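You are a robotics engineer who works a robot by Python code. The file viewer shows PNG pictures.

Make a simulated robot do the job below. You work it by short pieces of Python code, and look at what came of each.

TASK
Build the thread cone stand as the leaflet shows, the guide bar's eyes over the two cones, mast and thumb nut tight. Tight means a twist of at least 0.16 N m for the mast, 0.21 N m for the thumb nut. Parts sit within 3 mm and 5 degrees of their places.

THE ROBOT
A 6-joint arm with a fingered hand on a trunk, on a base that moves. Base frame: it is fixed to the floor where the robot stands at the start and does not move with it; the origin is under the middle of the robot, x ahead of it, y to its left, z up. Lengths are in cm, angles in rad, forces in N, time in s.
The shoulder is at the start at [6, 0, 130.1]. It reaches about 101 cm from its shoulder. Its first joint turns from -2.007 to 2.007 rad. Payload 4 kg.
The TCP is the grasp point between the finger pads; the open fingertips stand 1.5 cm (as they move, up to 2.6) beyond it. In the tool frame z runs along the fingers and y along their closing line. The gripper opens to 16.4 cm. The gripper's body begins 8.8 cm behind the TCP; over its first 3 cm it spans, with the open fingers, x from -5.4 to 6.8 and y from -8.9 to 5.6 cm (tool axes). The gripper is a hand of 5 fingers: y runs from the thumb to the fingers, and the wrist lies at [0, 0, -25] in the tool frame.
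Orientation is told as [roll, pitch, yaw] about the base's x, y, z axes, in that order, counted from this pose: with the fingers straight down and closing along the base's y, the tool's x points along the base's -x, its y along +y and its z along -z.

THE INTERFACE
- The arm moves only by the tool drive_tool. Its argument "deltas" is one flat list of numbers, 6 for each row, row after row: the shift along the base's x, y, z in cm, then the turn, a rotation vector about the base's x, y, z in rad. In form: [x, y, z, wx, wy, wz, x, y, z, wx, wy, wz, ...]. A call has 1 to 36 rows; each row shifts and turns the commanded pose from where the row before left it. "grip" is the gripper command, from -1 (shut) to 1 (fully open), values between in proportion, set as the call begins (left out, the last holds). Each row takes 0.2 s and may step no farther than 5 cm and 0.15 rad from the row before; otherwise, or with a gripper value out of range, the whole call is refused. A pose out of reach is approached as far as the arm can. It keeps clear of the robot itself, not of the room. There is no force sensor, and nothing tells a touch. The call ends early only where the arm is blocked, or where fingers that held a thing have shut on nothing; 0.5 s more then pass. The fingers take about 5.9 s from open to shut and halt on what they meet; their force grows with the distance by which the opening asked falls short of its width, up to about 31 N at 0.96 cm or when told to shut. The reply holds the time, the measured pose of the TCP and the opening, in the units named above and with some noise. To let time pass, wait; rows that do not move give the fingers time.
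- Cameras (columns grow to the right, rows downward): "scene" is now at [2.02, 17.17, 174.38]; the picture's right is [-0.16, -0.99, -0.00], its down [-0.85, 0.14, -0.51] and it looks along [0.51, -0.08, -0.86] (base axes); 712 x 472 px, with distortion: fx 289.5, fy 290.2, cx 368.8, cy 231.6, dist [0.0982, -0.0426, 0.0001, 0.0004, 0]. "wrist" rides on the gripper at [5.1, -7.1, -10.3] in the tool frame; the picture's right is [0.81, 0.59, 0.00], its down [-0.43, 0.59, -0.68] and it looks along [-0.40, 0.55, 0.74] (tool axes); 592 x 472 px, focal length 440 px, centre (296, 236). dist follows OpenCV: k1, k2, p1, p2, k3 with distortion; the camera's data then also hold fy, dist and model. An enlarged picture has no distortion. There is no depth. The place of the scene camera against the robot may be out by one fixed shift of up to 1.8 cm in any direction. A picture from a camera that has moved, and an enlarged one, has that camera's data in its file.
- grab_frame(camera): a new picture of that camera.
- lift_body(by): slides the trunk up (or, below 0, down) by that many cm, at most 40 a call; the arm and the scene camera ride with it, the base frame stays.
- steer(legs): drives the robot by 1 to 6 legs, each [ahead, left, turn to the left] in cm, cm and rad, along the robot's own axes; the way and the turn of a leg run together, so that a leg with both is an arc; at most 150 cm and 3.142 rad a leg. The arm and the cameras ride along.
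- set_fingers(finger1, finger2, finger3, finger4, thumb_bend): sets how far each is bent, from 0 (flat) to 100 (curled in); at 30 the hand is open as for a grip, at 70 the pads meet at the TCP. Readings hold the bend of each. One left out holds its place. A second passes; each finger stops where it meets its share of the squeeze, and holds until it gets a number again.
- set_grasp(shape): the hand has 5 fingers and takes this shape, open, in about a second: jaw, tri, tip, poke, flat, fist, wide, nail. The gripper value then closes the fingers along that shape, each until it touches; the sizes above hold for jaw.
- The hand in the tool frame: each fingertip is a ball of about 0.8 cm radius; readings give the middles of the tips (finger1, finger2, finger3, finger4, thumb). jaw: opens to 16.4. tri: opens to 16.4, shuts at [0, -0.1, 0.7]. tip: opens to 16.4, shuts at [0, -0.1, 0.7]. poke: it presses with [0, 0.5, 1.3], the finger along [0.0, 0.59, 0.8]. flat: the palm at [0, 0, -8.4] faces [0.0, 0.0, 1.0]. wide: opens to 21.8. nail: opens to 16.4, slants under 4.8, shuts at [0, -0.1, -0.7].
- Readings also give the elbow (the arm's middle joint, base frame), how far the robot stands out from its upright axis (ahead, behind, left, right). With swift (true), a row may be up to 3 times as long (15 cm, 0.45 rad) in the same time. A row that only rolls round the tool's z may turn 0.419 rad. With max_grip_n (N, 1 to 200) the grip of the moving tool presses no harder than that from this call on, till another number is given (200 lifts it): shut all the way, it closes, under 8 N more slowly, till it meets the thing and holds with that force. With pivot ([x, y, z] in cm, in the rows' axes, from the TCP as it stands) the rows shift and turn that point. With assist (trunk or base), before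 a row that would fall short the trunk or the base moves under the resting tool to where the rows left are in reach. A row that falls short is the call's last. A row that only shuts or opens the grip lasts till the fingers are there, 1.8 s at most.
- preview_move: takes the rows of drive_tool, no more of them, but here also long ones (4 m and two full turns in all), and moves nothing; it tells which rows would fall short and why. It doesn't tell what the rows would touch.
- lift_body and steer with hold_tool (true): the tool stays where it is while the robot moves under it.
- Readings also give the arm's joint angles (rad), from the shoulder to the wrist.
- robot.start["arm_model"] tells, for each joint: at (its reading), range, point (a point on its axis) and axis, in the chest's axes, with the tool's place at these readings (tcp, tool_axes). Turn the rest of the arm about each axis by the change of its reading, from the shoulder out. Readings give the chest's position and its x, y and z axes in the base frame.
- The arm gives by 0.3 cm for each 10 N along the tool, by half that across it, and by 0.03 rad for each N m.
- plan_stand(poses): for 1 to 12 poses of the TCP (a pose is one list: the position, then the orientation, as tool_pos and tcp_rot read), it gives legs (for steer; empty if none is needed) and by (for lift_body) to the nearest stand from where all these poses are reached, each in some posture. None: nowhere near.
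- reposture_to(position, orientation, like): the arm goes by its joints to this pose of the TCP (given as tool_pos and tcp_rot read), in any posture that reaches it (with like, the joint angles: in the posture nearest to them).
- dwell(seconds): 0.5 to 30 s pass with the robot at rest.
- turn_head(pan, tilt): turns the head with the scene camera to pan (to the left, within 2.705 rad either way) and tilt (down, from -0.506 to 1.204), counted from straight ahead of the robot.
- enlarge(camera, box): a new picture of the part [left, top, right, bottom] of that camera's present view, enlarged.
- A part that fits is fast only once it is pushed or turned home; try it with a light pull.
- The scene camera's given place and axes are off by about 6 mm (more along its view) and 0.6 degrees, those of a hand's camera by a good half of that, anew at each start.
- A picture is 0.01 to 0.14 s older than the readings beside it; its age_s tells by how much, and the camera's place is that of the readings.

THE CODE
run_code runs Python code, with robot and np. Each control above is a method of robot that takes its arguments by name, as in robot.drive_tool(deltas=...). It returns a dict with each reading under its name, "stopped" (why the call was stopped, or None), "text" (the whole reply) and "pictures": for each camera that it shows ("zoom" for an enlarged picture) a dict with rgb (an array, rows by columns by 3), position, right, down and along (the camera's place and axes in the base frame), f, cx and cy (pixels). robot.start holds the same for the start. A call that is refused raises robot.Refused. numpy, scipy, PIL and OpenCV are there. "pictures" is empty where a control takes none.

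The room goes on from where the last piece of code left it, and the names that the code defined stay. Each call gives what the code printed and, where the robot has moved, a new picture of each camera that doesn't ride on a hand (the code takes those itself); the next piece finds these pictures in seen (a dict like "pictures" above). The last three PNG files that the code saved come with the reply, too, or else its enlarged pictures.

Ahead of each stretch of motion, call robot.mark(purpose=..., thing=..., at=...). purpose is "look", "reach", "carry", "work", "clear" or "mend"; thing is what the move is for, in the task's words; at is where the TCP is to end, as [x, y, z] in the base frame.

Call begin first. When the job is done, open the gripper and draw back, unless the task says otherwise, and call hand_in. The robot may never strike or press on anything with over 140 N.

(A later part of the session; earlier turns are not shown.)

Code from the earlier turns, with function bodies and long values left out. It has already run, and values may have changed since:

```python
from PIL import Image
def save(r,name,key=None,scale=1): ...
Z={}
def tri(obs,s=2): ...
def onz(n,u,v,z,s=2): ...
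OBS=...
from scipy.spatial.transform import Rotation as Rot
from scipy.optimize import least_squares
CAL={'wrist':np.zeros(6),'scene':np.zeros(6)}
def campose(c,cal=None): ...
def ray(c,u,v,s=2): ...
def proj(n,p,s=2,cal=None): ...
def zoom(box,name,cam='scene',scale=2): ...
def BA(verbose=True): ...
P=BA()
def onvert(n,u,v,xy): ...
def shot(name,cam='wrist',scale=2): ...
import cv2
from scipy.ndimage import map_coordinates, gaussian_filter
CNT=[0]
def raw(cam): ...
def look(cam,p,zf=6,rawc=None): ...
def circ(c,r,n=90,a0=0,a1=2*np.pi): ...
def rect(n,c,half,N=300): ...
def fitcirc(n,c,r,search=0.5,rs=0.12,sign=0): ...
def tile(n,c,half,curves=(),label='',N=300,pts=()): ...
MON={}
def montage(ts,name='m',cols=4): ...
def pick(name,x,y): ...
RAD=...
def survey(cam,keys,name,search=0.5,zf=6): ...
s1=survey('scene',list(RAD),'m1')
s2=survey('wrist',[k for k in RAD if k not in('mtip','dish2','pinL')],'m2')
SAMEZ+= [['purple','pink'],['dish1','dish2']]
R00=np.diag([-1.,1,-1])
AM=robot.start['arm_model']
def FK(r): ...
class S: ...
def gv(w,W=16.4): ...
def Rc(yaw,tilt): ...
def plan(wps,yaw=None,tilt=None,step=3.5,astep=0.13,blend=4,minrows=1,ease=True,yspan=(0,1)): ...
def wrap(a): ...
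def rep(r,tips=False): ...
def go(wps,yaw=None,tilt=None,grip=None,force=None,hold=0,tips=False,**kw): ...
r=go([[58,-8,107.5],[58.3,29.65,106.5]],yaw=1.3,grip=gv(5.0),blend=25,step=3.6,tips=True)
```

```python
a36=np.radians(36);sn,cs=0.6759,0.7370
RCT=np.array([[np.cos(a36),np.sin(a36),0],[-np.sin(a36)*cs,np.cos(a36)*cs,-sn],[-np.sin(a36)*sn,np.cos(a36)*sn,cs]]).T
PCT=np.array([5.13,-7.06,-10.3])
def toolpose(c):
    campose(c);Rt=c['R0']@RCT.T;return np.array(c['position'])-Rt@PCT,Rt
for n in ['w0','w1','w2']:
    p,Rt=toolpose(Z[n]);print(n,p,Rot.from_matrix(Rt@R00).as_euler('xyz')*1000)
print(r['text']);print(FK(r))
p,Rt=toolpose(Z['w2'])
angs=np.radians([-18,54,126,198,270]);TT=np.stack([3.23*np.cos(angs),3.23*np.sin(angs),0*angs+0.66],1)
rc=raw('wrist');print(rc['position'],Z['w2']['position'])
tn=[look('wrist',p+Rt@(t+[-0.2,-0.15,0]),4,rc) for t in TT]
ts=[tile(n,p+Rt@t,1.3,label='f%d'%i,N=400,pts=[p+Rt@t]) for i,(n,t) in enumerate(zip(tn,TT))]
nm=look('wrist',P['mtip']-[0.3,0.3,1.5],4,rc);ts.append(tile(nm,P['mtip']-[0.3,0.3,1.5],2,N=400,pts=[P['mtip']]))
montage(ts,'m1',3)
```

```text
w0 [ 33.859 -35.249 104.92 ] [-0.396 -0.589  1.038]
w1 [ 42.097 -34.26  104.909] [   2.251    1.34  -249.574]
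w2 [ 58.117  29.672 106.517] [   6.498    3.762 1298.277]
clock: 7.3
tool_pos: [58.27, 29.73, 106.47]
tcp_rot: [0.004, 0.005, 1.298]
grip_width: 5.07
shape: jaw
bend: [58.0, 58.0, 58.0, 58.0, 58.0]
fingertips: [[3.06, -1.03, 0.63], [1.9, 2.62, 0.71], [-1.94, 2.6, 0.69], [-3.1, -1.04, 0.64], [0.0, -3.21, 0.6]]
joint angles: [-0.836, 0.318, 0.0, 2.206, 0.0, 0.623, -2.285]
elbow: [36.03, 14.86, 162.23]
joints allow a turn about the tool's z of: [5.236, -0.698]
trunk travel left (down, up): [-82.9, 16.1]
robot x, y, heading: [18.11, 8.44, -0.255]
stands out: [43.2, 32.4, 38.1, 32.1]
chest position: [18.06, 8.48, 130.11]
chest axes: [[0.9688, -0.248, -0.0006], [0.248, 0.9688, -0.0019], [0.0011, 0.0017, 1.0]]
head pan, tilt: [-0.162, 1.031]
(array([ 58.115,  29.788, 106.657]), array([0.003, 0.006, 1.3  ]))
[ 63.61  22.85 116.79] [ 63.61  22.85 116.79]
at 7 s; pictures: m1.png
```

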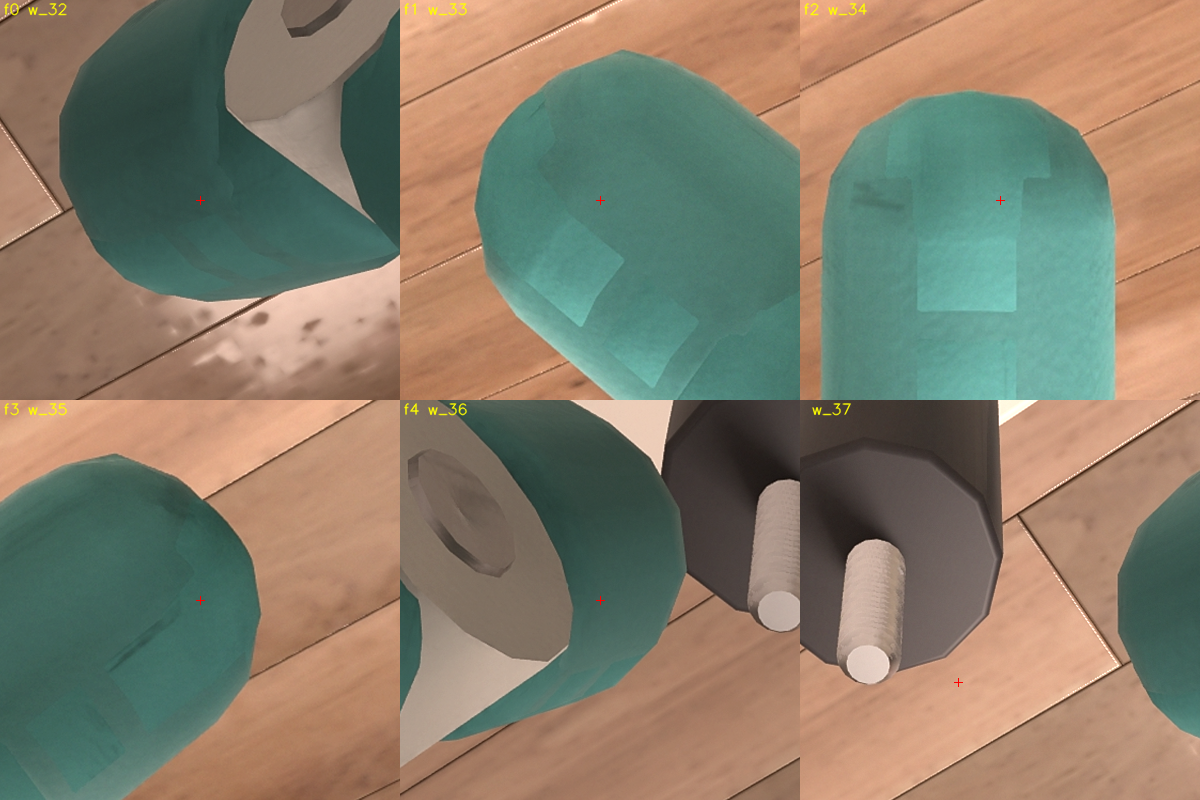

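```python
FS={0:[(59,118),(59,175),(75,215),(95,258),(125,287),(160,297),(88,62),(130,22)],
1:[(622,50),(560,75),(515,108),(485,152),(475,208),(487,262),(660,59)],
2:[(970,91),(940,94),(890,110),(858,133),(832,172),(1030,99),(1078,130),(1107,175)],
3:[(115,454),(70,465),(165,475),(205,500),(230,525),(252,565),(260,612),(248,668)],
4:[(660,475),(682,520),(686,572),(662,637),(617,685),(635,445)]}
def dcam(n,u,v):
    c=Z[n];d=np.array([((u+.5)/2-.5-c['cx'])/c['f'],((v+.5)/2-.5-c['cy'])/c['f'],1]);return d/np.linalg.norm(d)
FD=[(i,dcam(*pick('m1',*q))) for i in FS for q in FS[i]]
OBS['mtip'].append(pick('m1',868,664.5))
OBS['tabFL'].append(('w2',428,230)) if False else None
s3=survey('scene',['dotR','dotP','stud','pinR','pinL','nut','mtip'],'m2',search=0.3)
def stopkey(n): c=Z[n];return (c['cam'],)+tuple(np.round(c['position'],2))+tuple(np.round(c['along'],4))
DP={}
def campose(c,cal=None,dp=None):
    cal=CAL if cal is None else cal;dp=DP if dp is None else dp
    if 'R0' not in c:
        R=np.stack([c['right'],c['down'],c['along']],1).astype(float)
        U,_,V=np.linalg.svd(R);c['R0']=U@V
    if 'key' not in c: c['key']=(c['cam'],)+tuple(np.round(c['position'],2))+tuple(np.round(c['along'],4))
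    R=c['R0'];e=cal[c['cam']]+dp.get(c['key'],0)
    return np.array(c['position'])+R@e[:3], R@Rot.from_rotvec(e[3:]).as_matrix()
EXTRA=[]
def BA(verbose=True,show=None):
    keys=[k for k in OBS if len(OBS[k])>1];P0=np.array([tri(OBS[k])[0] for k in keys])
    reps={}
    for k in keys:
        for n,_,_ in OBS[k]: reps[stopkey(n)]=n
    st=list(reps);ns=len(st);o0=15+6*ns
    ob=[(st.index(stopkey(n)),i,dcam(n,u,v),0.0004 if '_' not in n else 0.00025) for i,k in enumerate(keys) for n,u,v in OBS[k]]
    si=np.array([o[0] for o in ob]);pi=np.array([o[1] for o in ob]);dd=np.array([o[2][:2]/o[2][2] for o in ob]);sg=np.array([o[3] for o in ob])
    def res(x):
        cal={'wrist':x[:6],'scene':x[6:12]};dp=dict(zip(st,x[15:o0].reshape(-1,6)));PP=x[o0:].reshape(-1,3);P=dict(zip(keys,PP))
        cp=[campose(Z[reps[s]],cal,dp) for s in st];O=np.array([c[0] for c in cp]);RR=np.array([c[1] for c in cp])
        q=np.einsum('ni,nij->nj',PP[pi]-O[si],RR[si]);r=list(((q[:,:2]/q[:,2:]-dd)/np.hypot(sg,0.008/q[:,2])[:,None]).ravel())
        for g in SAMEZ:
            m=np.mean([P[k][2] for k in g]); r+=[(P[k][2]-m)/0.01 for k in g]
        oc=PCT+RCT@x[:3];Rw=RCT@Rot.from_rotvec(x[3:6]).as_matrix()
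        for i,d in FD:
            c=np.array([x[12]*np.cos(angs[i]),x[12]*np.sin(angs[i]),x[13]]);r.append((np.linalg.norm(np.cross(c-oc,Rw@d))-x[14])/0.04)
        r+=[(x[12]-3.28)/0.08,(x[13]-0.58)/0.1,(x[14]-0.9)/0.1]
        for f in EXTRA: r+=list(f(P,x))
        r+=list(x[:3]/0.25)+list(x[3:6]/0.005)+list(x[6:9]/1.0)+list(x[9:12]/0.01)
        for s in st: r+=list(dp[s]/(np.array([.07]*3+[.0015]*3) if s[0]=='wrist' else np.array([.05]*3+[.0006]*3)))
        return np.array(r)
    s=least_squares(res,np.r_[CAL['wrist'],CAL['scene'],3.28,.58,.9,np.zeros(6*ns),P0.ravel()],x_scale='jac')
    CAL['wrist']=s.x[:6];CAL['scene']=s.x[6:12];DP.update(zip(st,s.x[15:o0].reshape(-1,6)))
    sd=np.sqrt(np.diag(np.linalg.inv(s.jac.T@s.jac)))
    Pn=dict(zip(keys,s.x[o0:].reshape(-1,3)));P.update(Pn)
    if verbose:
        print('cost',2*s.cost,len(s.fun)-len(s.x),s.x[12:15]);print('wrist',s.x[:3],s.x[3:6]*1000,sd[:3],sd[3:6]*1000);print('scene',s.x[6:9],s.x[9:12]*1000,sd[6:9],sd[9:12]*1000)
        for k in st: print(reps[k],DP[k][:3],DP[k][3:]*1000)
        for i,k in enumerate(keys):
            if show is None or k in show: print(k,P[k],sd[o0+3*i:o0+3+3*i],[(n,round(float(np.linalg.norm(proj(n,P[k])-[u,v])),1)) for n,u,v in OBS[k]])
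def truetool(n):
    c=Z[n] if isinstance(n,str) else n;o,R=campose(c);e=CAL['wrist'];Rt=R@(RCT@Rot.from_rotvec(e[3:]).as_matrix()).T
    return o-Rt@(PCT+RCT@e[:3]),Rt
BA();print(truetool('w2'))
```

```text
dotR s_38 [-0.035 -0.051  0.   ] 0.912 1.0
dotP s_39 [-0.02 -0.08  0.  ] 0.903 1.0
stud s_40 [-0.003 -0.075  0.   ] 0.303 0.89
pinR s_41 [-0.022 -0.062  0.   ] 0.2 1.0
pinL s_42 [-0.02  -0.071  0.   ] 0.204 1.0
nut s_43 [-0.04  -0.068  0.   ] 0.32 1.0
mtip s_44 [-0.096 -0.104  0.   ] 0.316 0.64
cost 53.477939972361824 134 [3.483 0.533 0.939]
wrist [0.201 0.071 0.455] [-0.183  3.328 -1.236] [0.029 0.068 0.161] [1.69  2.006 1.829]
scene [-0.812 -0.091  0.198] [-1.357 -4.547 11.99 ] [0.229 0.206 0.203] [1.652 2.3   2.081]
p1 [ 0.019 -0.028  0.022] [ 0.273  0.107 -0.049]
wb [0.019 0.013 0.006] [-0.682  0.159  0.354]
s_17 [-0.021  0.028 -0.022] [-0.278 -0.123  0.092]
w_26 [-0.026 -0.027 -0.02 ] [ 1.114 -0.464 -0.83 ]
w_37 [-0.002  0.001  0.   ] [-0.005 -0.015 -0.004]
washer [ 43.087 -31.152  77.419] [0.087 0.09  0.165] [('p3', 0.4), ('wa', 0.4), ('s_1', 0.4), ('w_18', 0.3)]
barR [ 45.474 -28.165  78.628] [0.084 0.089 0.16 ] [('p3', 0.7), ('wa', 0.6), ('s_2', 0.3), ('w_19', 0.4)]
barM [ 47.544 -20.643  78.626] [0.084 0.088 0.16 ] [('p3', 0.8), ('wb', 0.4), ('s_3', 0.3), ('w_20', 0.6)]
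barL [ 49.608 -13.123  78.629] [0.088 0.089 0.16 ] [('p3', 0.2), ('wb', 0.0), ('s_4', 0.4), ('w_21', 0.4)]
nut [49.989 -8.824 78.453] [0.091 0.089 0.163] [('p3', 0.0), ('wb', 0.5), ('s_5', 0.2), ('w_22', 0.2)]
y1 [ 39.291 -20.862  81.239] [0.084 0.081 0.158] [('p3', 0.3), ('wa', 0.3), ('s_6', 0.3), ('w_23', 0.5)]
y2 [ 56.566 -17.143  81.241] [0.086 0.097 0.159] [('p3', 0.2), ('wb', 0.4), ('s_7', 0.2), ('w_24', 0.2)]
purple [ 54.426 -24.166  87.425] [0.077 0.095 0.156] [('p3', 1.3), ('wb', 0.9), ('s_8', 0.4), ('w_25', 1.1)]
dotR [53.168  7.174 77.93 ] [0.11  0.095 0.171] [('p2', 1.2), ('wc', 0.4), ('s_10', 0.7), ('w_27', 0.3)]
dotP [55.081 13.277 77.933] [0.119 0.1   0.172] [('p2', 1.2), ('wc', 0.3), ('s_11', 0.3), ('w_28', 0.6)]
stud [57.844  9.059 79.871] [0.112 0.102 0.171] [('p2', 1.2), ('wc', 0.1), ('s_12', 0.6), ('w_29', 0.2)]
pinR [55.517  1.596 85.368] [0.095 0.097 0.164] [('p2', 1.0), ('wc', 0.6), ('s_13', 0.1), ('w_30', 0.6)]
pinL [60.165 16.495 85.365] [0.12  0.109 0.166] [('p2', 0.5), ('wc', 0.6), ('s_14', 0.4)]
dish1 [72.607 31.05  76.803] [0.165 0.141 0.195] [('p1', 0.4), ('wc', 0.6), ('s_15', 0.3), ('w_31', 0.4)]
tabFL [55.424 46.373 76.504] [0.191 0.151 0.209] [('p1', 2.0), ('wc', 1.4)]
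brdFR [ 39.958 -32.569  76.976] [0.088 0.089 0.166] [('p3', 1.3), ('wa', 0.4)]
brdBR [ 45.615 -34.409  76.977] [0.091 0.094 0.166] [('p3', 0.5), ('wa', 0.2)]
brdFL [49.242 -4.113 76.976] [0.1   0.094 0.166] [('p3', 1.4), ('wb', 0.5)]
brdBL [54.88  -5.895 76.978] [0.102 0.099 0.166] [('p3', 0.8), ('wb', 0.5)]
pink [ 75.12  -35.428  87.423] [0.103 0.129 0.157] [('p4', 0.9), ('s_9', 0.2), ('w_26', 0.5)]
dish2 [88.388 25.802 76.803] [0.193 0.162 0.195] [('p1', 0.2), ('s_16', 0.1)]
mtip [ 58.609  30.311 101.425] [0.088 0.122 0.212] [('p1', 1.3), ('s_17', 0.6), ('w_37', 0.0)]
(array([ 58.118,  29.674, 106.517]), array([[-0.269, -0.963, -0.007],
       [-0.963,  0.269, -0.002],
       [ 0.004,  0.006, -1.   ]]))
at 7 s; pictures: m2.png
```

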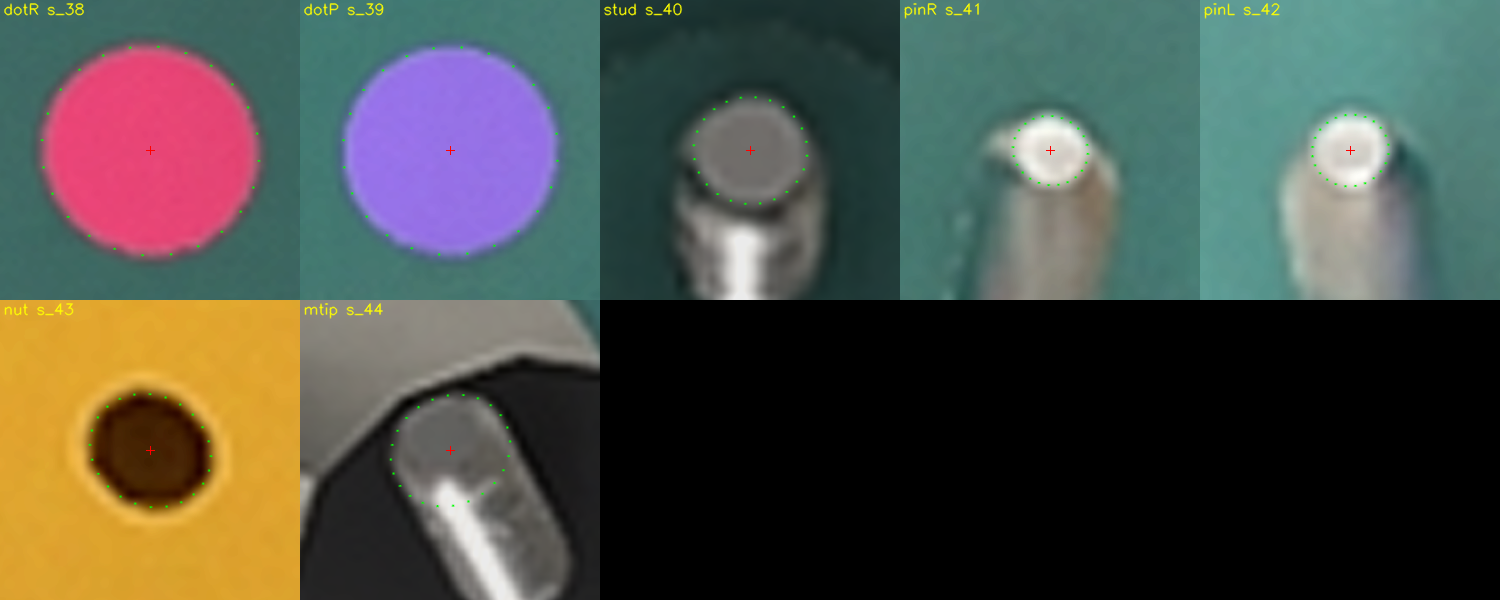

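```python
import inspect
FPRI=[3.38,0.15,0.53,0.12]
def BA(verbose=True,show=None):
    keys=[k for k in OBS if len(OBS[k])>1];P0=np.array([tri(OBS[k])[0] for k in keys])
    reps={}
    for k in keys:
        for n,_,_ in OBS[k]: reps[stopkey(n)]=n
    st=list(reps);ns=len(st);o0=15+6*ns
    ob=[(st.index(stopkey(n)),i,dcam(n,u,v),0.0003 if '_' not in n else 0.00015) for i,k in enumerate(keys) for n,u,v in OBS[k]]
    si=np.array([o[0] for o in ob]);pi=np.array([o[1] for o in ob]);dd=np.array([o[2][:2]/o[2][2] for o in ob]);sg=np.array([o[3] for o in ob])
    def res(x):
        cal={'wrist':x[:6],'scene':x[6:12]};dp=dict(zip(st,x[15:o0].reshape(-1,6)));PP=x[o0:].reshape(-1,3);P=dict(zip(keys,PP))
        cp=[campose(Z[reps[s]],cal,dp) for s in st];O=np.array([c[0] for c in cp]);RR=np.array([c[1] for c in cp])
        q=np.einsum('ni,nij->nj',PP[pi]-O[si],RR[si]);r=list(((q[:,:2]/q[:,2:]-dd)/np.hypot(sg,0.008/q[:,2])[:,None]).ravel())
        for g in SAMEZ:
            m=np.mean([P[k][2] for k in g]); r+=[(P[k][2]-m)/0.01 for k in g]
        oc=PCT+RCT@x[:3];Rw=RCT@Rot.from_rotvec(x[3:6]).as_matrix()
        for i,d in FD:
            c=np.array([x[12]*np.cos(angs[i]),x[12]*np.sin(angs[i]),x[13]]);w=Rw@d;e=c-oc;r.append((np.sqrt(e@e-(e@w)**2)-x[14])/0.04)
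        r+=[(x[12]-FPRI[0])/FPRI[1],(x[13]-FPRI[2])/FPRI[3],(x[14]-0.9)/0.1]
        for f in EXTRA: r+=list(f(P,x))
        r+=list(x[:3]/0.25)+list(x[3:6]/0.005)+list(x[6:9]/1.0)+list(x[9:12]/0.01)
        for s in st: r+=list(dp[s]/(np.array([.07]*3+[.0015]*3) if s[0]=='wrist' else np.array([.01]*3+[.0001]*3)))
        return np.array(r)
    s=least_squares(res,np.r_[CAL['wrist'],CAL['scene'],3.4,.55,.93,np.zeros(6*ns),P0.ravel()],x_scale='jac',max_nfev=8)
    CAL['wrist']=s.x[:6];CAL['scene']=s.x[6:12];DP.update(zip(st,s.x[15:o0].reshape(-1,6)))
    sd=np.sqrt(np.diag(np.linalg.inv(s.jac.T@s.jac)))
    Pn=dict(zip(keys,s.x[o0:].reshape(-1,3)));P.update(Pn)
    if verbose:
        print('cost',2*s.cost,len(s.fun)-len(s.x),s.x[12:15]);print('wrist',s.x[:3],s.x[3:6]*1000,sd[:3],sd[3:6]*1000);print('scene',s.x[6:9],s.x[9:12]*1000,sd[6:9],sd[9:12]*1000)
        for k in st: print(reps[k],DP[k][:3],DP[k][3:]*1000)
        for i,k in enumerate(keys):
            if show is None or k in show: print(k,P[k],sd[o0+3*i:o0+3+3*i],[(n,round(float(np.linalg.norm(proj(n,P[k])-[u,v])),1)) for n,u,v in OBS[k]])
BA(show=['mtip','stud','washer','dish1']);pt,Rt=truetool('w2');print(pt,P['mtip']-pt)
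print('foot',tri([('p1',643,745),('wc',778,650)]))
n=look('scene',pt+[0,0,2],5)
kt=P['mtip']-[0,0,1.95]
cv=[circ(kt,1.27,36),circ(kt-[0,0,4.5],1.27,36),circ([*kt[:2],79.7],1.25,36),circ([*kt[:2],77.15],1.25,36),circ([*kt[:2],77.15],3.4,60)]
t1=tile(n,pt,9,cv,N=700,pts=[pt+Rt@t for t in TT])
n2=look('scene',[*kt[:2],82],6);t2=tile(n2,[*kt[:2],80],5,cv,N=700)
t3=tile('w2',kt-[0,0,3],4,cv,N=700)
montage([t1,t2,t3],'m1',2)
```

```text
cost 66.5951530762683 134 [3.618 0.55  0.979]
wrist [ 0.234  0.096 -0.006] [0.219 1.206 0.856] [0.025 0.076 0.132] [1.456 1.652 1.478]
scene [-0.89  -0.248 -0.197] [-1.1   -1.715 14.735] [0.156 0.161 0.159] [1.077 1.399 1.591]
p1 [ 0.003 -0.006  0.001] [ 0.058  0.023 -0.017]
wb [ 0.058 -0.005 -0.003] [-0.395 -0.043  0.925]
s_17 [-0.003  0.006 -0.001] [-0.058 -0.023  0.018]
w_26 [-0.085 -0.05  -0.029] [ 1.298 -1.036 -0.574]
w_37 [0.003 0.024 0.006] [-0.197  0.026 -0.006]
washer [ 42.901 -31.407  77.665] [0.061 0.061 0.156] [('p3', 0.5), ('wa', 0.5), ('s_1', 0.4), ('w_18', 0.3)]
stud [57.838  8.851 80.097] [0.092 0.085 0.16 ] [('p2', 1.3), ('wc', 0.1), ('s_12', 0.6), ('w_29', 0.3)]
dish1 [72.707 30.828 77.008] [0.13  0.115 0.174] [('p1', 0.4), ('wc', 0.6), ('s_15', 0.2), ('w_31', 0.4)]
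mtip [ 58.721  30.174 101.61 ] [0.079 0.109 0.191] [('p1', 1.3), ('s_17', 0.4), ('w_37', 0.1)]
[ 58.1    29.688 106.53 ] [ 0.621  0.486 -4.921]
foot (array([58.462, 30.115, 79.908]), [0.04875682028866719, 0.04875682028865975])
at 7 s; pictures: m1.png
```

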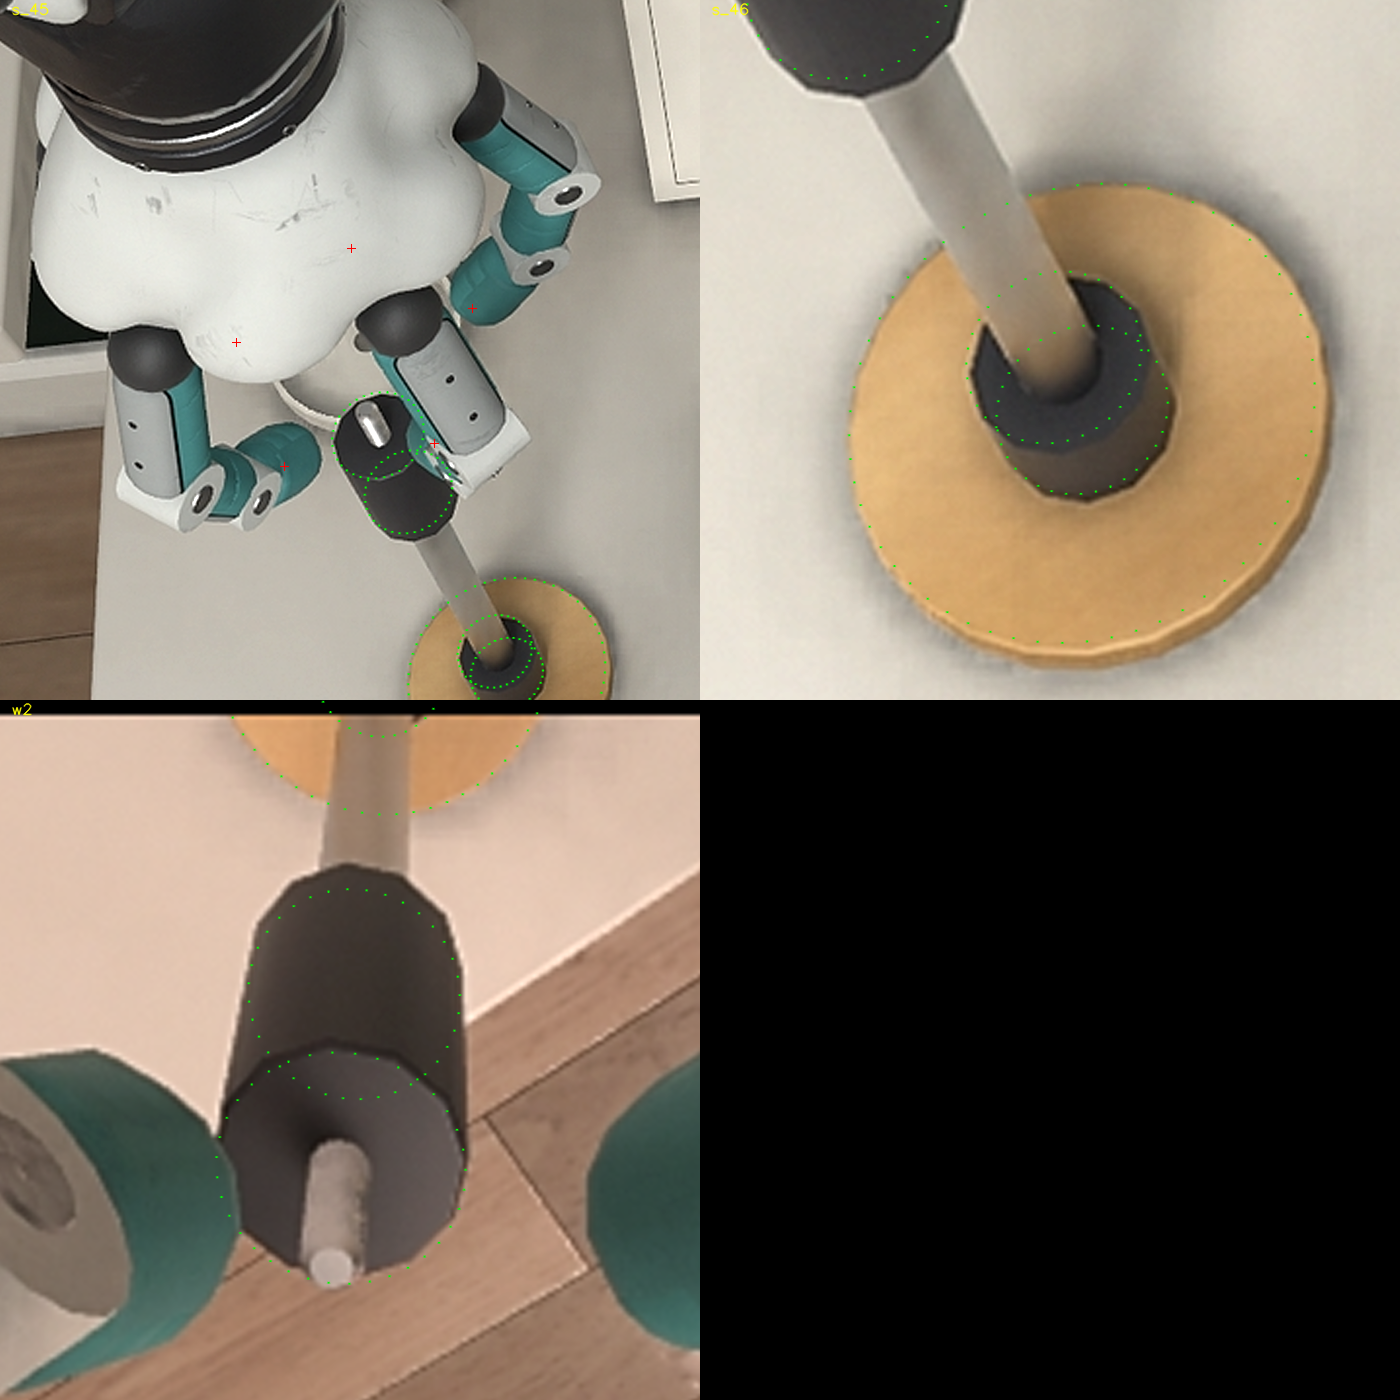

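```python
robot.mark(purpose='reach',thing='mast',at=[58.85,30.17,98.2])
r=go([[58.85,30.17,103],[58.85,30.17,98.2]],grip=gv(3.9),blend=2,step=2,tips=True)
shot('w3');pt,Rt=truetool('w3');print(pt-S.pos,Rt[:,2]);print(r['joint angles'],r['chest position'])
s=survey('wrist',['mtip'],'m1',search=0.3)
```

```text
t 9.2 stop None | cmd [58.85 30.17 98.2 ] 1.3 | read-cmd [-0.2  -0.05 -0.14] [0.005, 0.005] -0.002 | fk-cmd [-0.165  0.106 -0.023] [0.004 0.006] -0.0022 | w 3.88 q7 -2.283 trunk 16.1
  bend [61.0, 61.0, 60.0, 61.0, 61.0] tips [[2.61, -0.84, 0.62], [1.59, 2.18, 0.7], [-1.56, 2.2, 0.67], [-2.64, -0.84, 0.6], [-0.02, -2.7, 0.62]]
[-0.274 -0.005 -0.299] [-0.006 -0.004 -1.   ]
[-0.838, 0.543, 0.0, 2.166, 0.002, 0.438, -2.283] [18.09, 8.5, 130.11]
mtip w_47 [-0.119  0.079  0.   ] 0.207 0.88
at 9 s; pictures: scene, w3.png, m1.png
```

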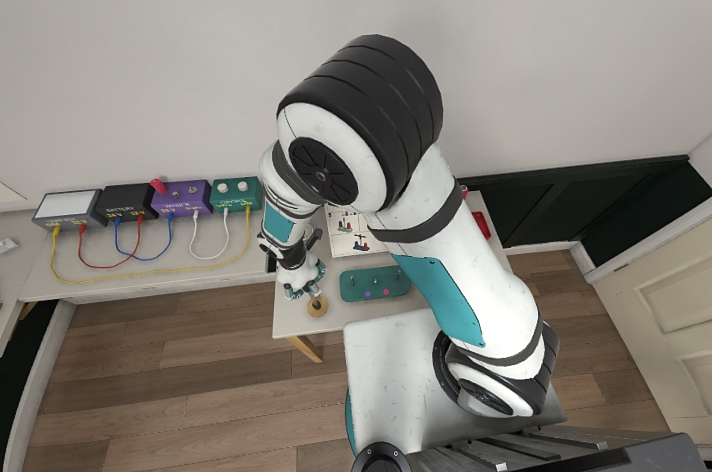

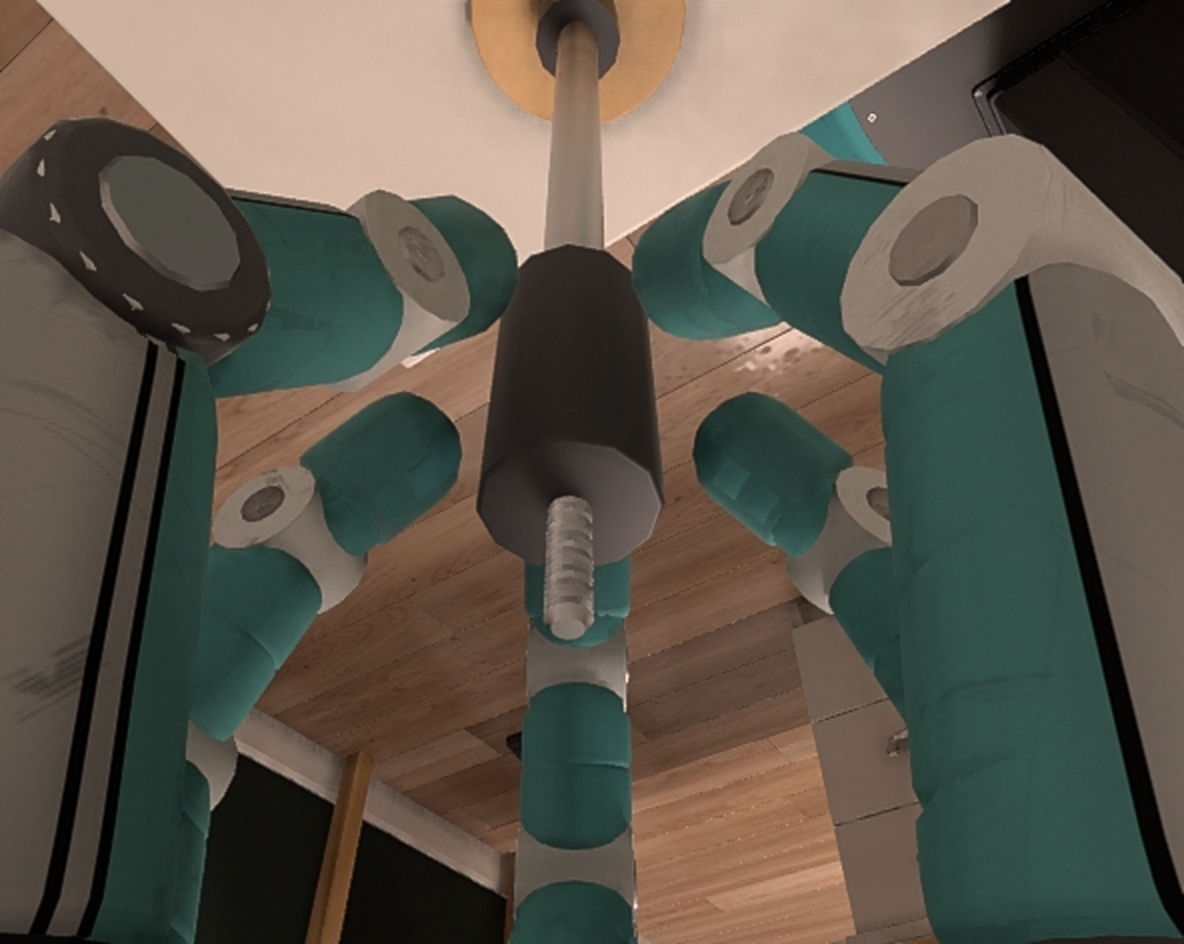

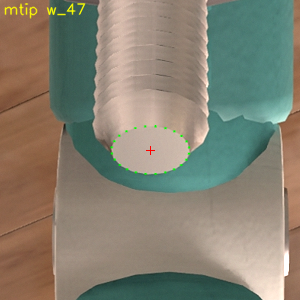

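```python
OBS['mtip'].append(s['mtip'])
P['knob']=P['mtip']-[0,0,2];P['foot']=np.array([58.55,30.15,79.85]);P['disc']=np.array([58.55,30.15,77.35]);RAD.update(knob=1.28,foot=1.28,disc=3.5)
s4=survey('wrist',['knob','foot','disc'],'m1',search=0.3);s5=survey('scene',['foot','disc'],'m2',search=0.3)
print(P['mtip']+[-.119,.079,0]-pt)
for k in s5: print(k,tri([s4[k],s5[k]]))
def hold(grip=None,force=None,n=1,tips=True):
    a={}
    if grip is not None:a['grip']=grip
    if force is not None:a['max_grip_n']=force
    r=robot.drive_tool(deltas=[0.]*6*n,**a);rep(r,tips);return r
r=hold(-1,n=2);shot('w4')
```

```text
knob w_48 [-0.079  0.022  0.   ] 1.234 0.43
foot w_49 [ 0.199 -0.154  0.   ] 1.258 0.39
disc w_50 [ 0.177 -0.14   0.   ] 3.458 0.44
foot s_51 [-0.04  -0.021  0.   ] 1.275 0.64
disc s_52 [-0.023 -0.022  0.   ] 3.481 0.9
[0.026 0.088 3.709]
foot (array([58.671, 30.13 , 79.374]), [0.022457261564410122, 0.02245726156440468])
disc (array([58.665, 30.125, 76.929]), [0.024015698870507196, 0.024015698870502776])
t 10.8 stop None | cmd [58.85 30.17 98.2 ] 1.3 | read-cmd [-0.22 -0.04 -0.14] [0.005, 0.005] -0.002 | fk-cmd [-0.223  0.083 -0.08 ] [0.005 0.006] -0.0012 | w 1.94 q7 -2.285 trunk 16.1
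  bend [66.0, 65.0, 65.0, 65.0, 65.0] tips [[1.59, -0.44, 0.61], [1.1, 1.35, 0.52], [-1.09, 1.58, 0.67], [-1.65, -0.51, 0.57], [0.06, -1.71, 0.6]]
at 11 s; pictures: scene, m1.png, m2.png, w4.png
```

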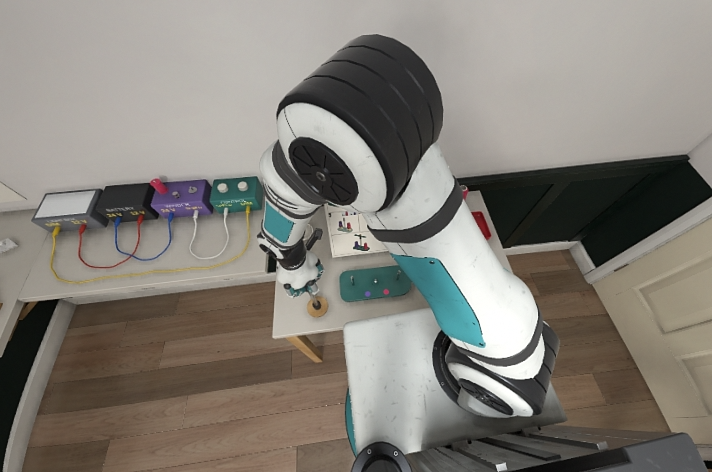

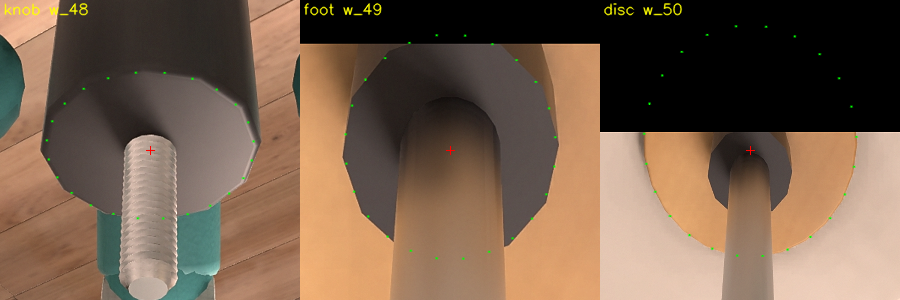

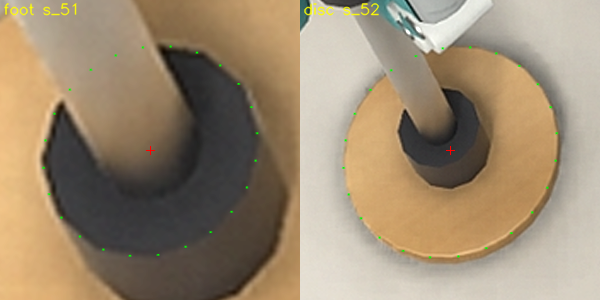

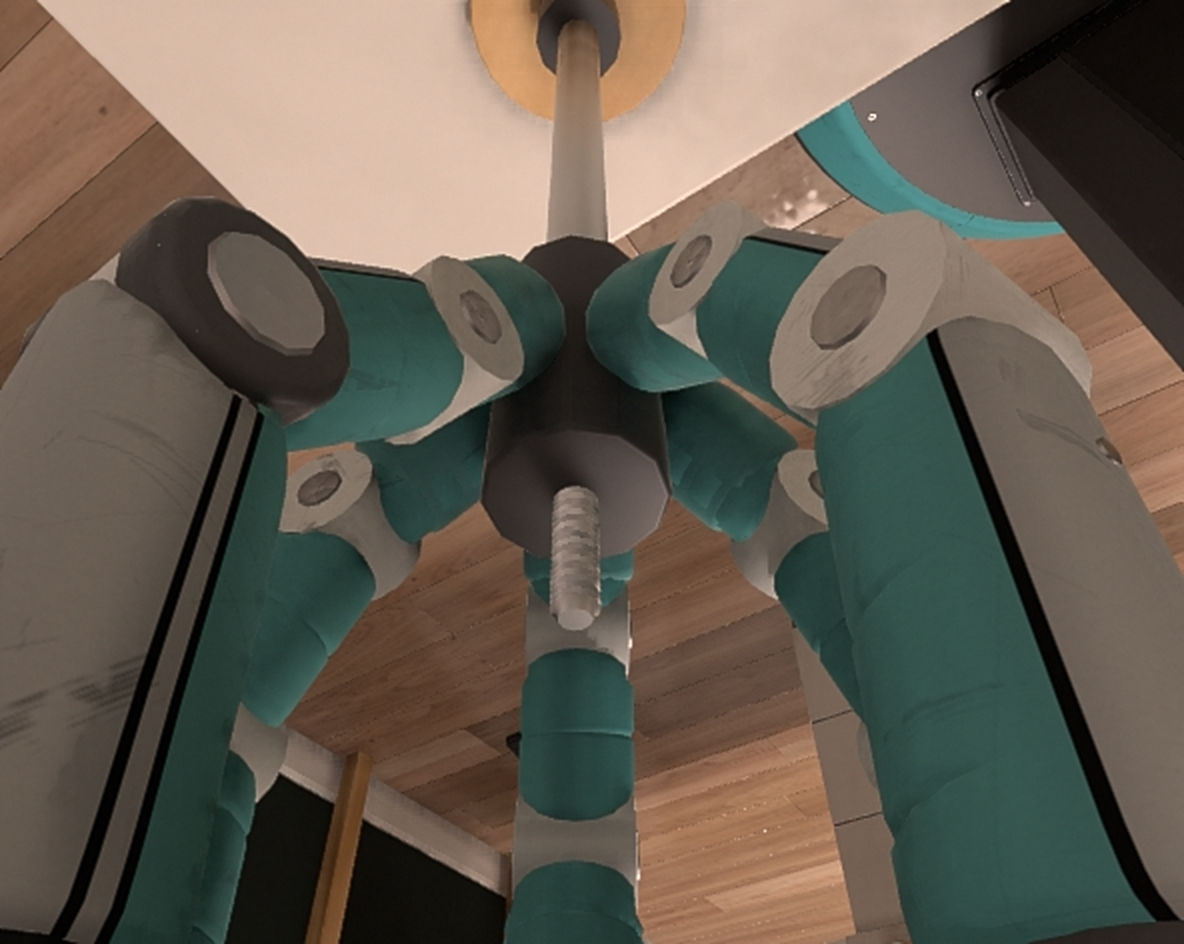

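```python
robot.mark(purpose='carry',thing='mast',at=[58,8.85,100.5])
r=go([[58.85,30.17,103.2]],step=1.2,tips=True);shot('w5')
n=look('scene',[58.6,30.1,84],5);montage([tile(n,[58.6,30.1,82],7,N=700)],'m1')
```

```text
t 12.5 stop None | cmd [ 58.85  30.17 103.2 ] 1.3 | read-cmd [-0.05  0.03  0.06] [0.004, 0.005] -0.002 | fk-cmd [-0.09   0.141  0.277] [0.002 0.004] -0.0004 | w 1.99 q7 -2.283 trunk 16.1
  bend [67.0, 66.0, 65.0, 66.0, 65.0] tips [[1.62, -0.6, 0.46], [0.93, 1.33, 0.57], [-1.09, 1.58, 0.67], [-1.65, -0.51, 0.57], [-0.04, -1.56, 0.61]]
at 13 s; pictures: scene, w5.png, m1.png
```

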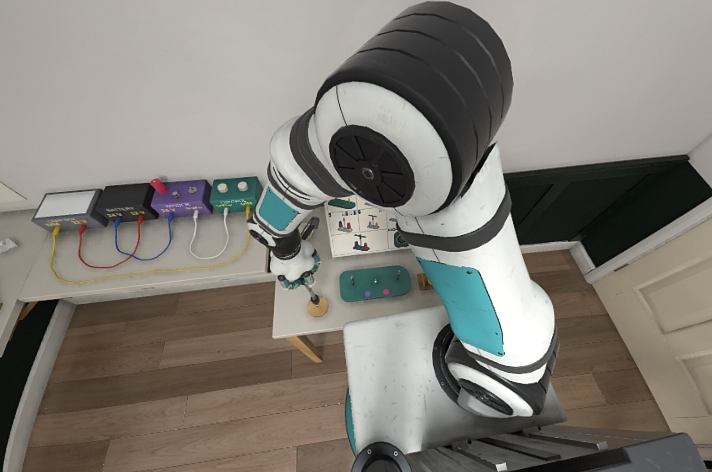

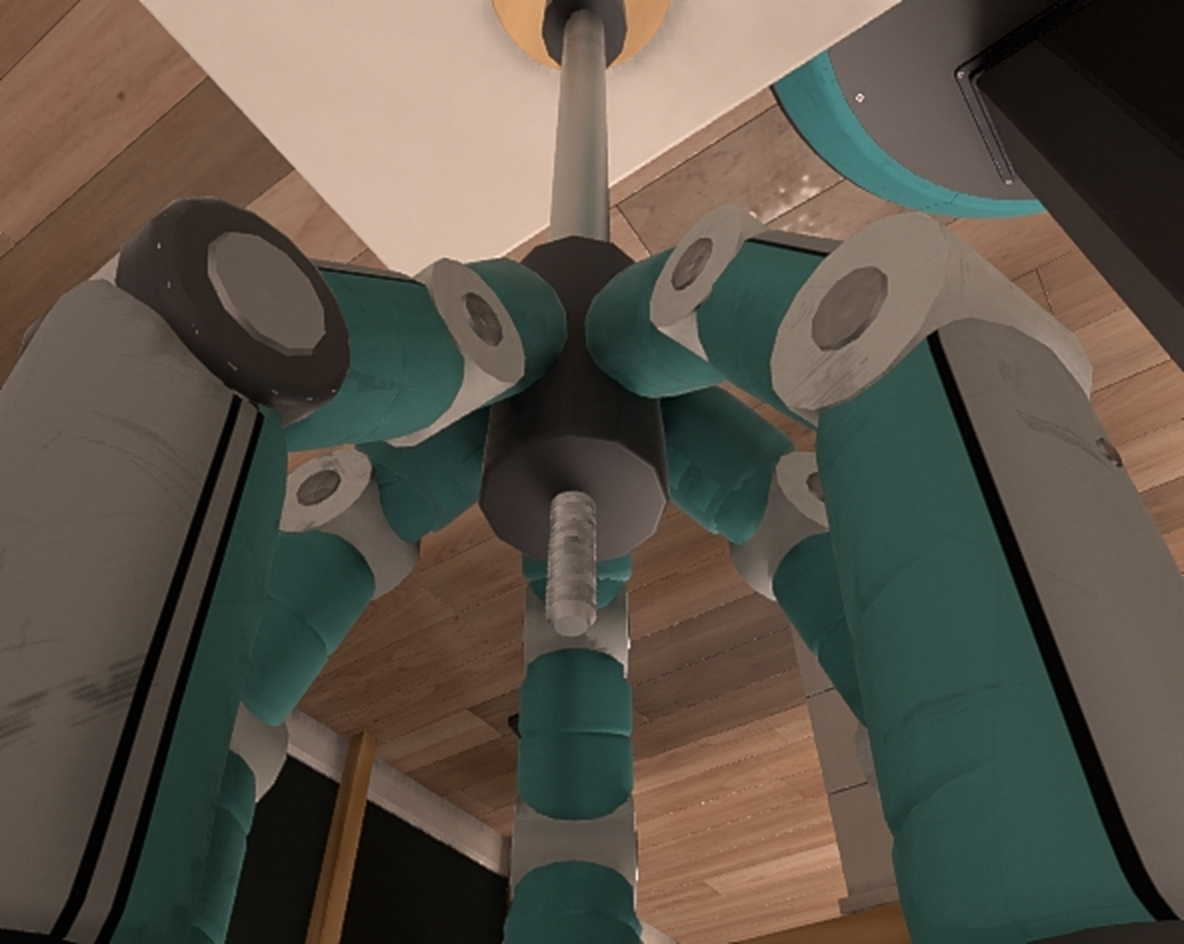

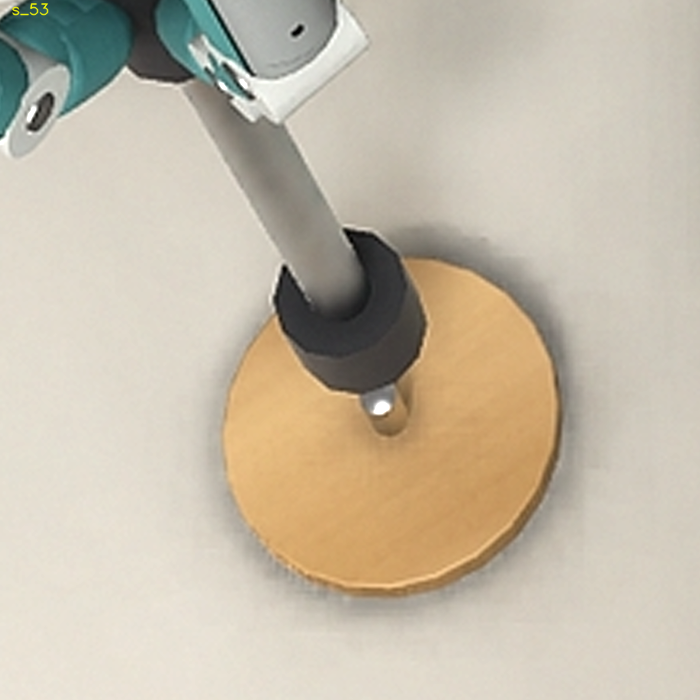

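```python
r=go([[53.5,17,103.2],[58.0,8.85,102.0]],tilt=[0.01,0.001],blend=10,step=2.5,tips=True);shot('w6');pt,Rt=truetool('w6');print(pt-S.pos,Rt[:,2])
P['mtip0']=P['mtip'].copy();OBS['mtip0']=OBS.pop('mtip')
P['mtip']=pt+Rt@[0,0,-3.65];P['foot']=P['mtip']-[0,0,21.9]
s4=survey('wrist',['mtip','foot','dotR','dotP','pinL'],'m1',search=0.5);s5=survey('scene',['foot','dotR','dotP','pinL','pinR'],'m2',search=0.5)
```

```text
t 15.1 stop None | cmd [ 58.     8.85 102.  ] 1.3 | read-cmd [ 0.16  0.08 -0.07] [0.009, -0.001] -0.003 | fk-cmd [-0.163  0.141  0.127] [ 0.008 -0.001] -0.0014 | w 1.99 q7 -2.826 trunk 16.1
  bend [67.0, 66.0, 65.0, 66.0, 65.0] tips [[1.62, -0.6, 0.46], [0.93, 1.33, 0.57], [-1.09, 1.58, 0.67], [-1.65, -0.51, 0.57], [-0.04, -1.56, 0.61]]
[-0.031  0.038 -0.108] [-0.006  0.006 -1.   ]
mtip w_54 [-0.045  0.08   0.   ] 0.211 0.94
foot w_55 [ 0.195 -0.339  0.   ] 1.28 0.28
dotR w_56 [ 0.466 -0.001  0.   ] 0.901 1.0
dotP w_57 [ 0.472 -0.006  0.   ] 0.895 0.38
pinL w_58 [ 0.465 -0.039  0.   ] 0.201 0.94
foot s_59 [-0.208 -0.377  0.   ] 1.288 0.54
dotR s_60 [ 0.002 -0.033  0.   ] 0.916 1.0
dotP s_61 [ 0.007 -0.013  0.   ] 0.903 1.0
pinL s_62 [ 0.024 -0.003  0.   ] 0.209 1.0
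pinR s_63 [ 0.008 -0.009  0.   ] 0.204 1.0
at 15 s; pictures: scene, w6.png, m1.png, m2.png
```

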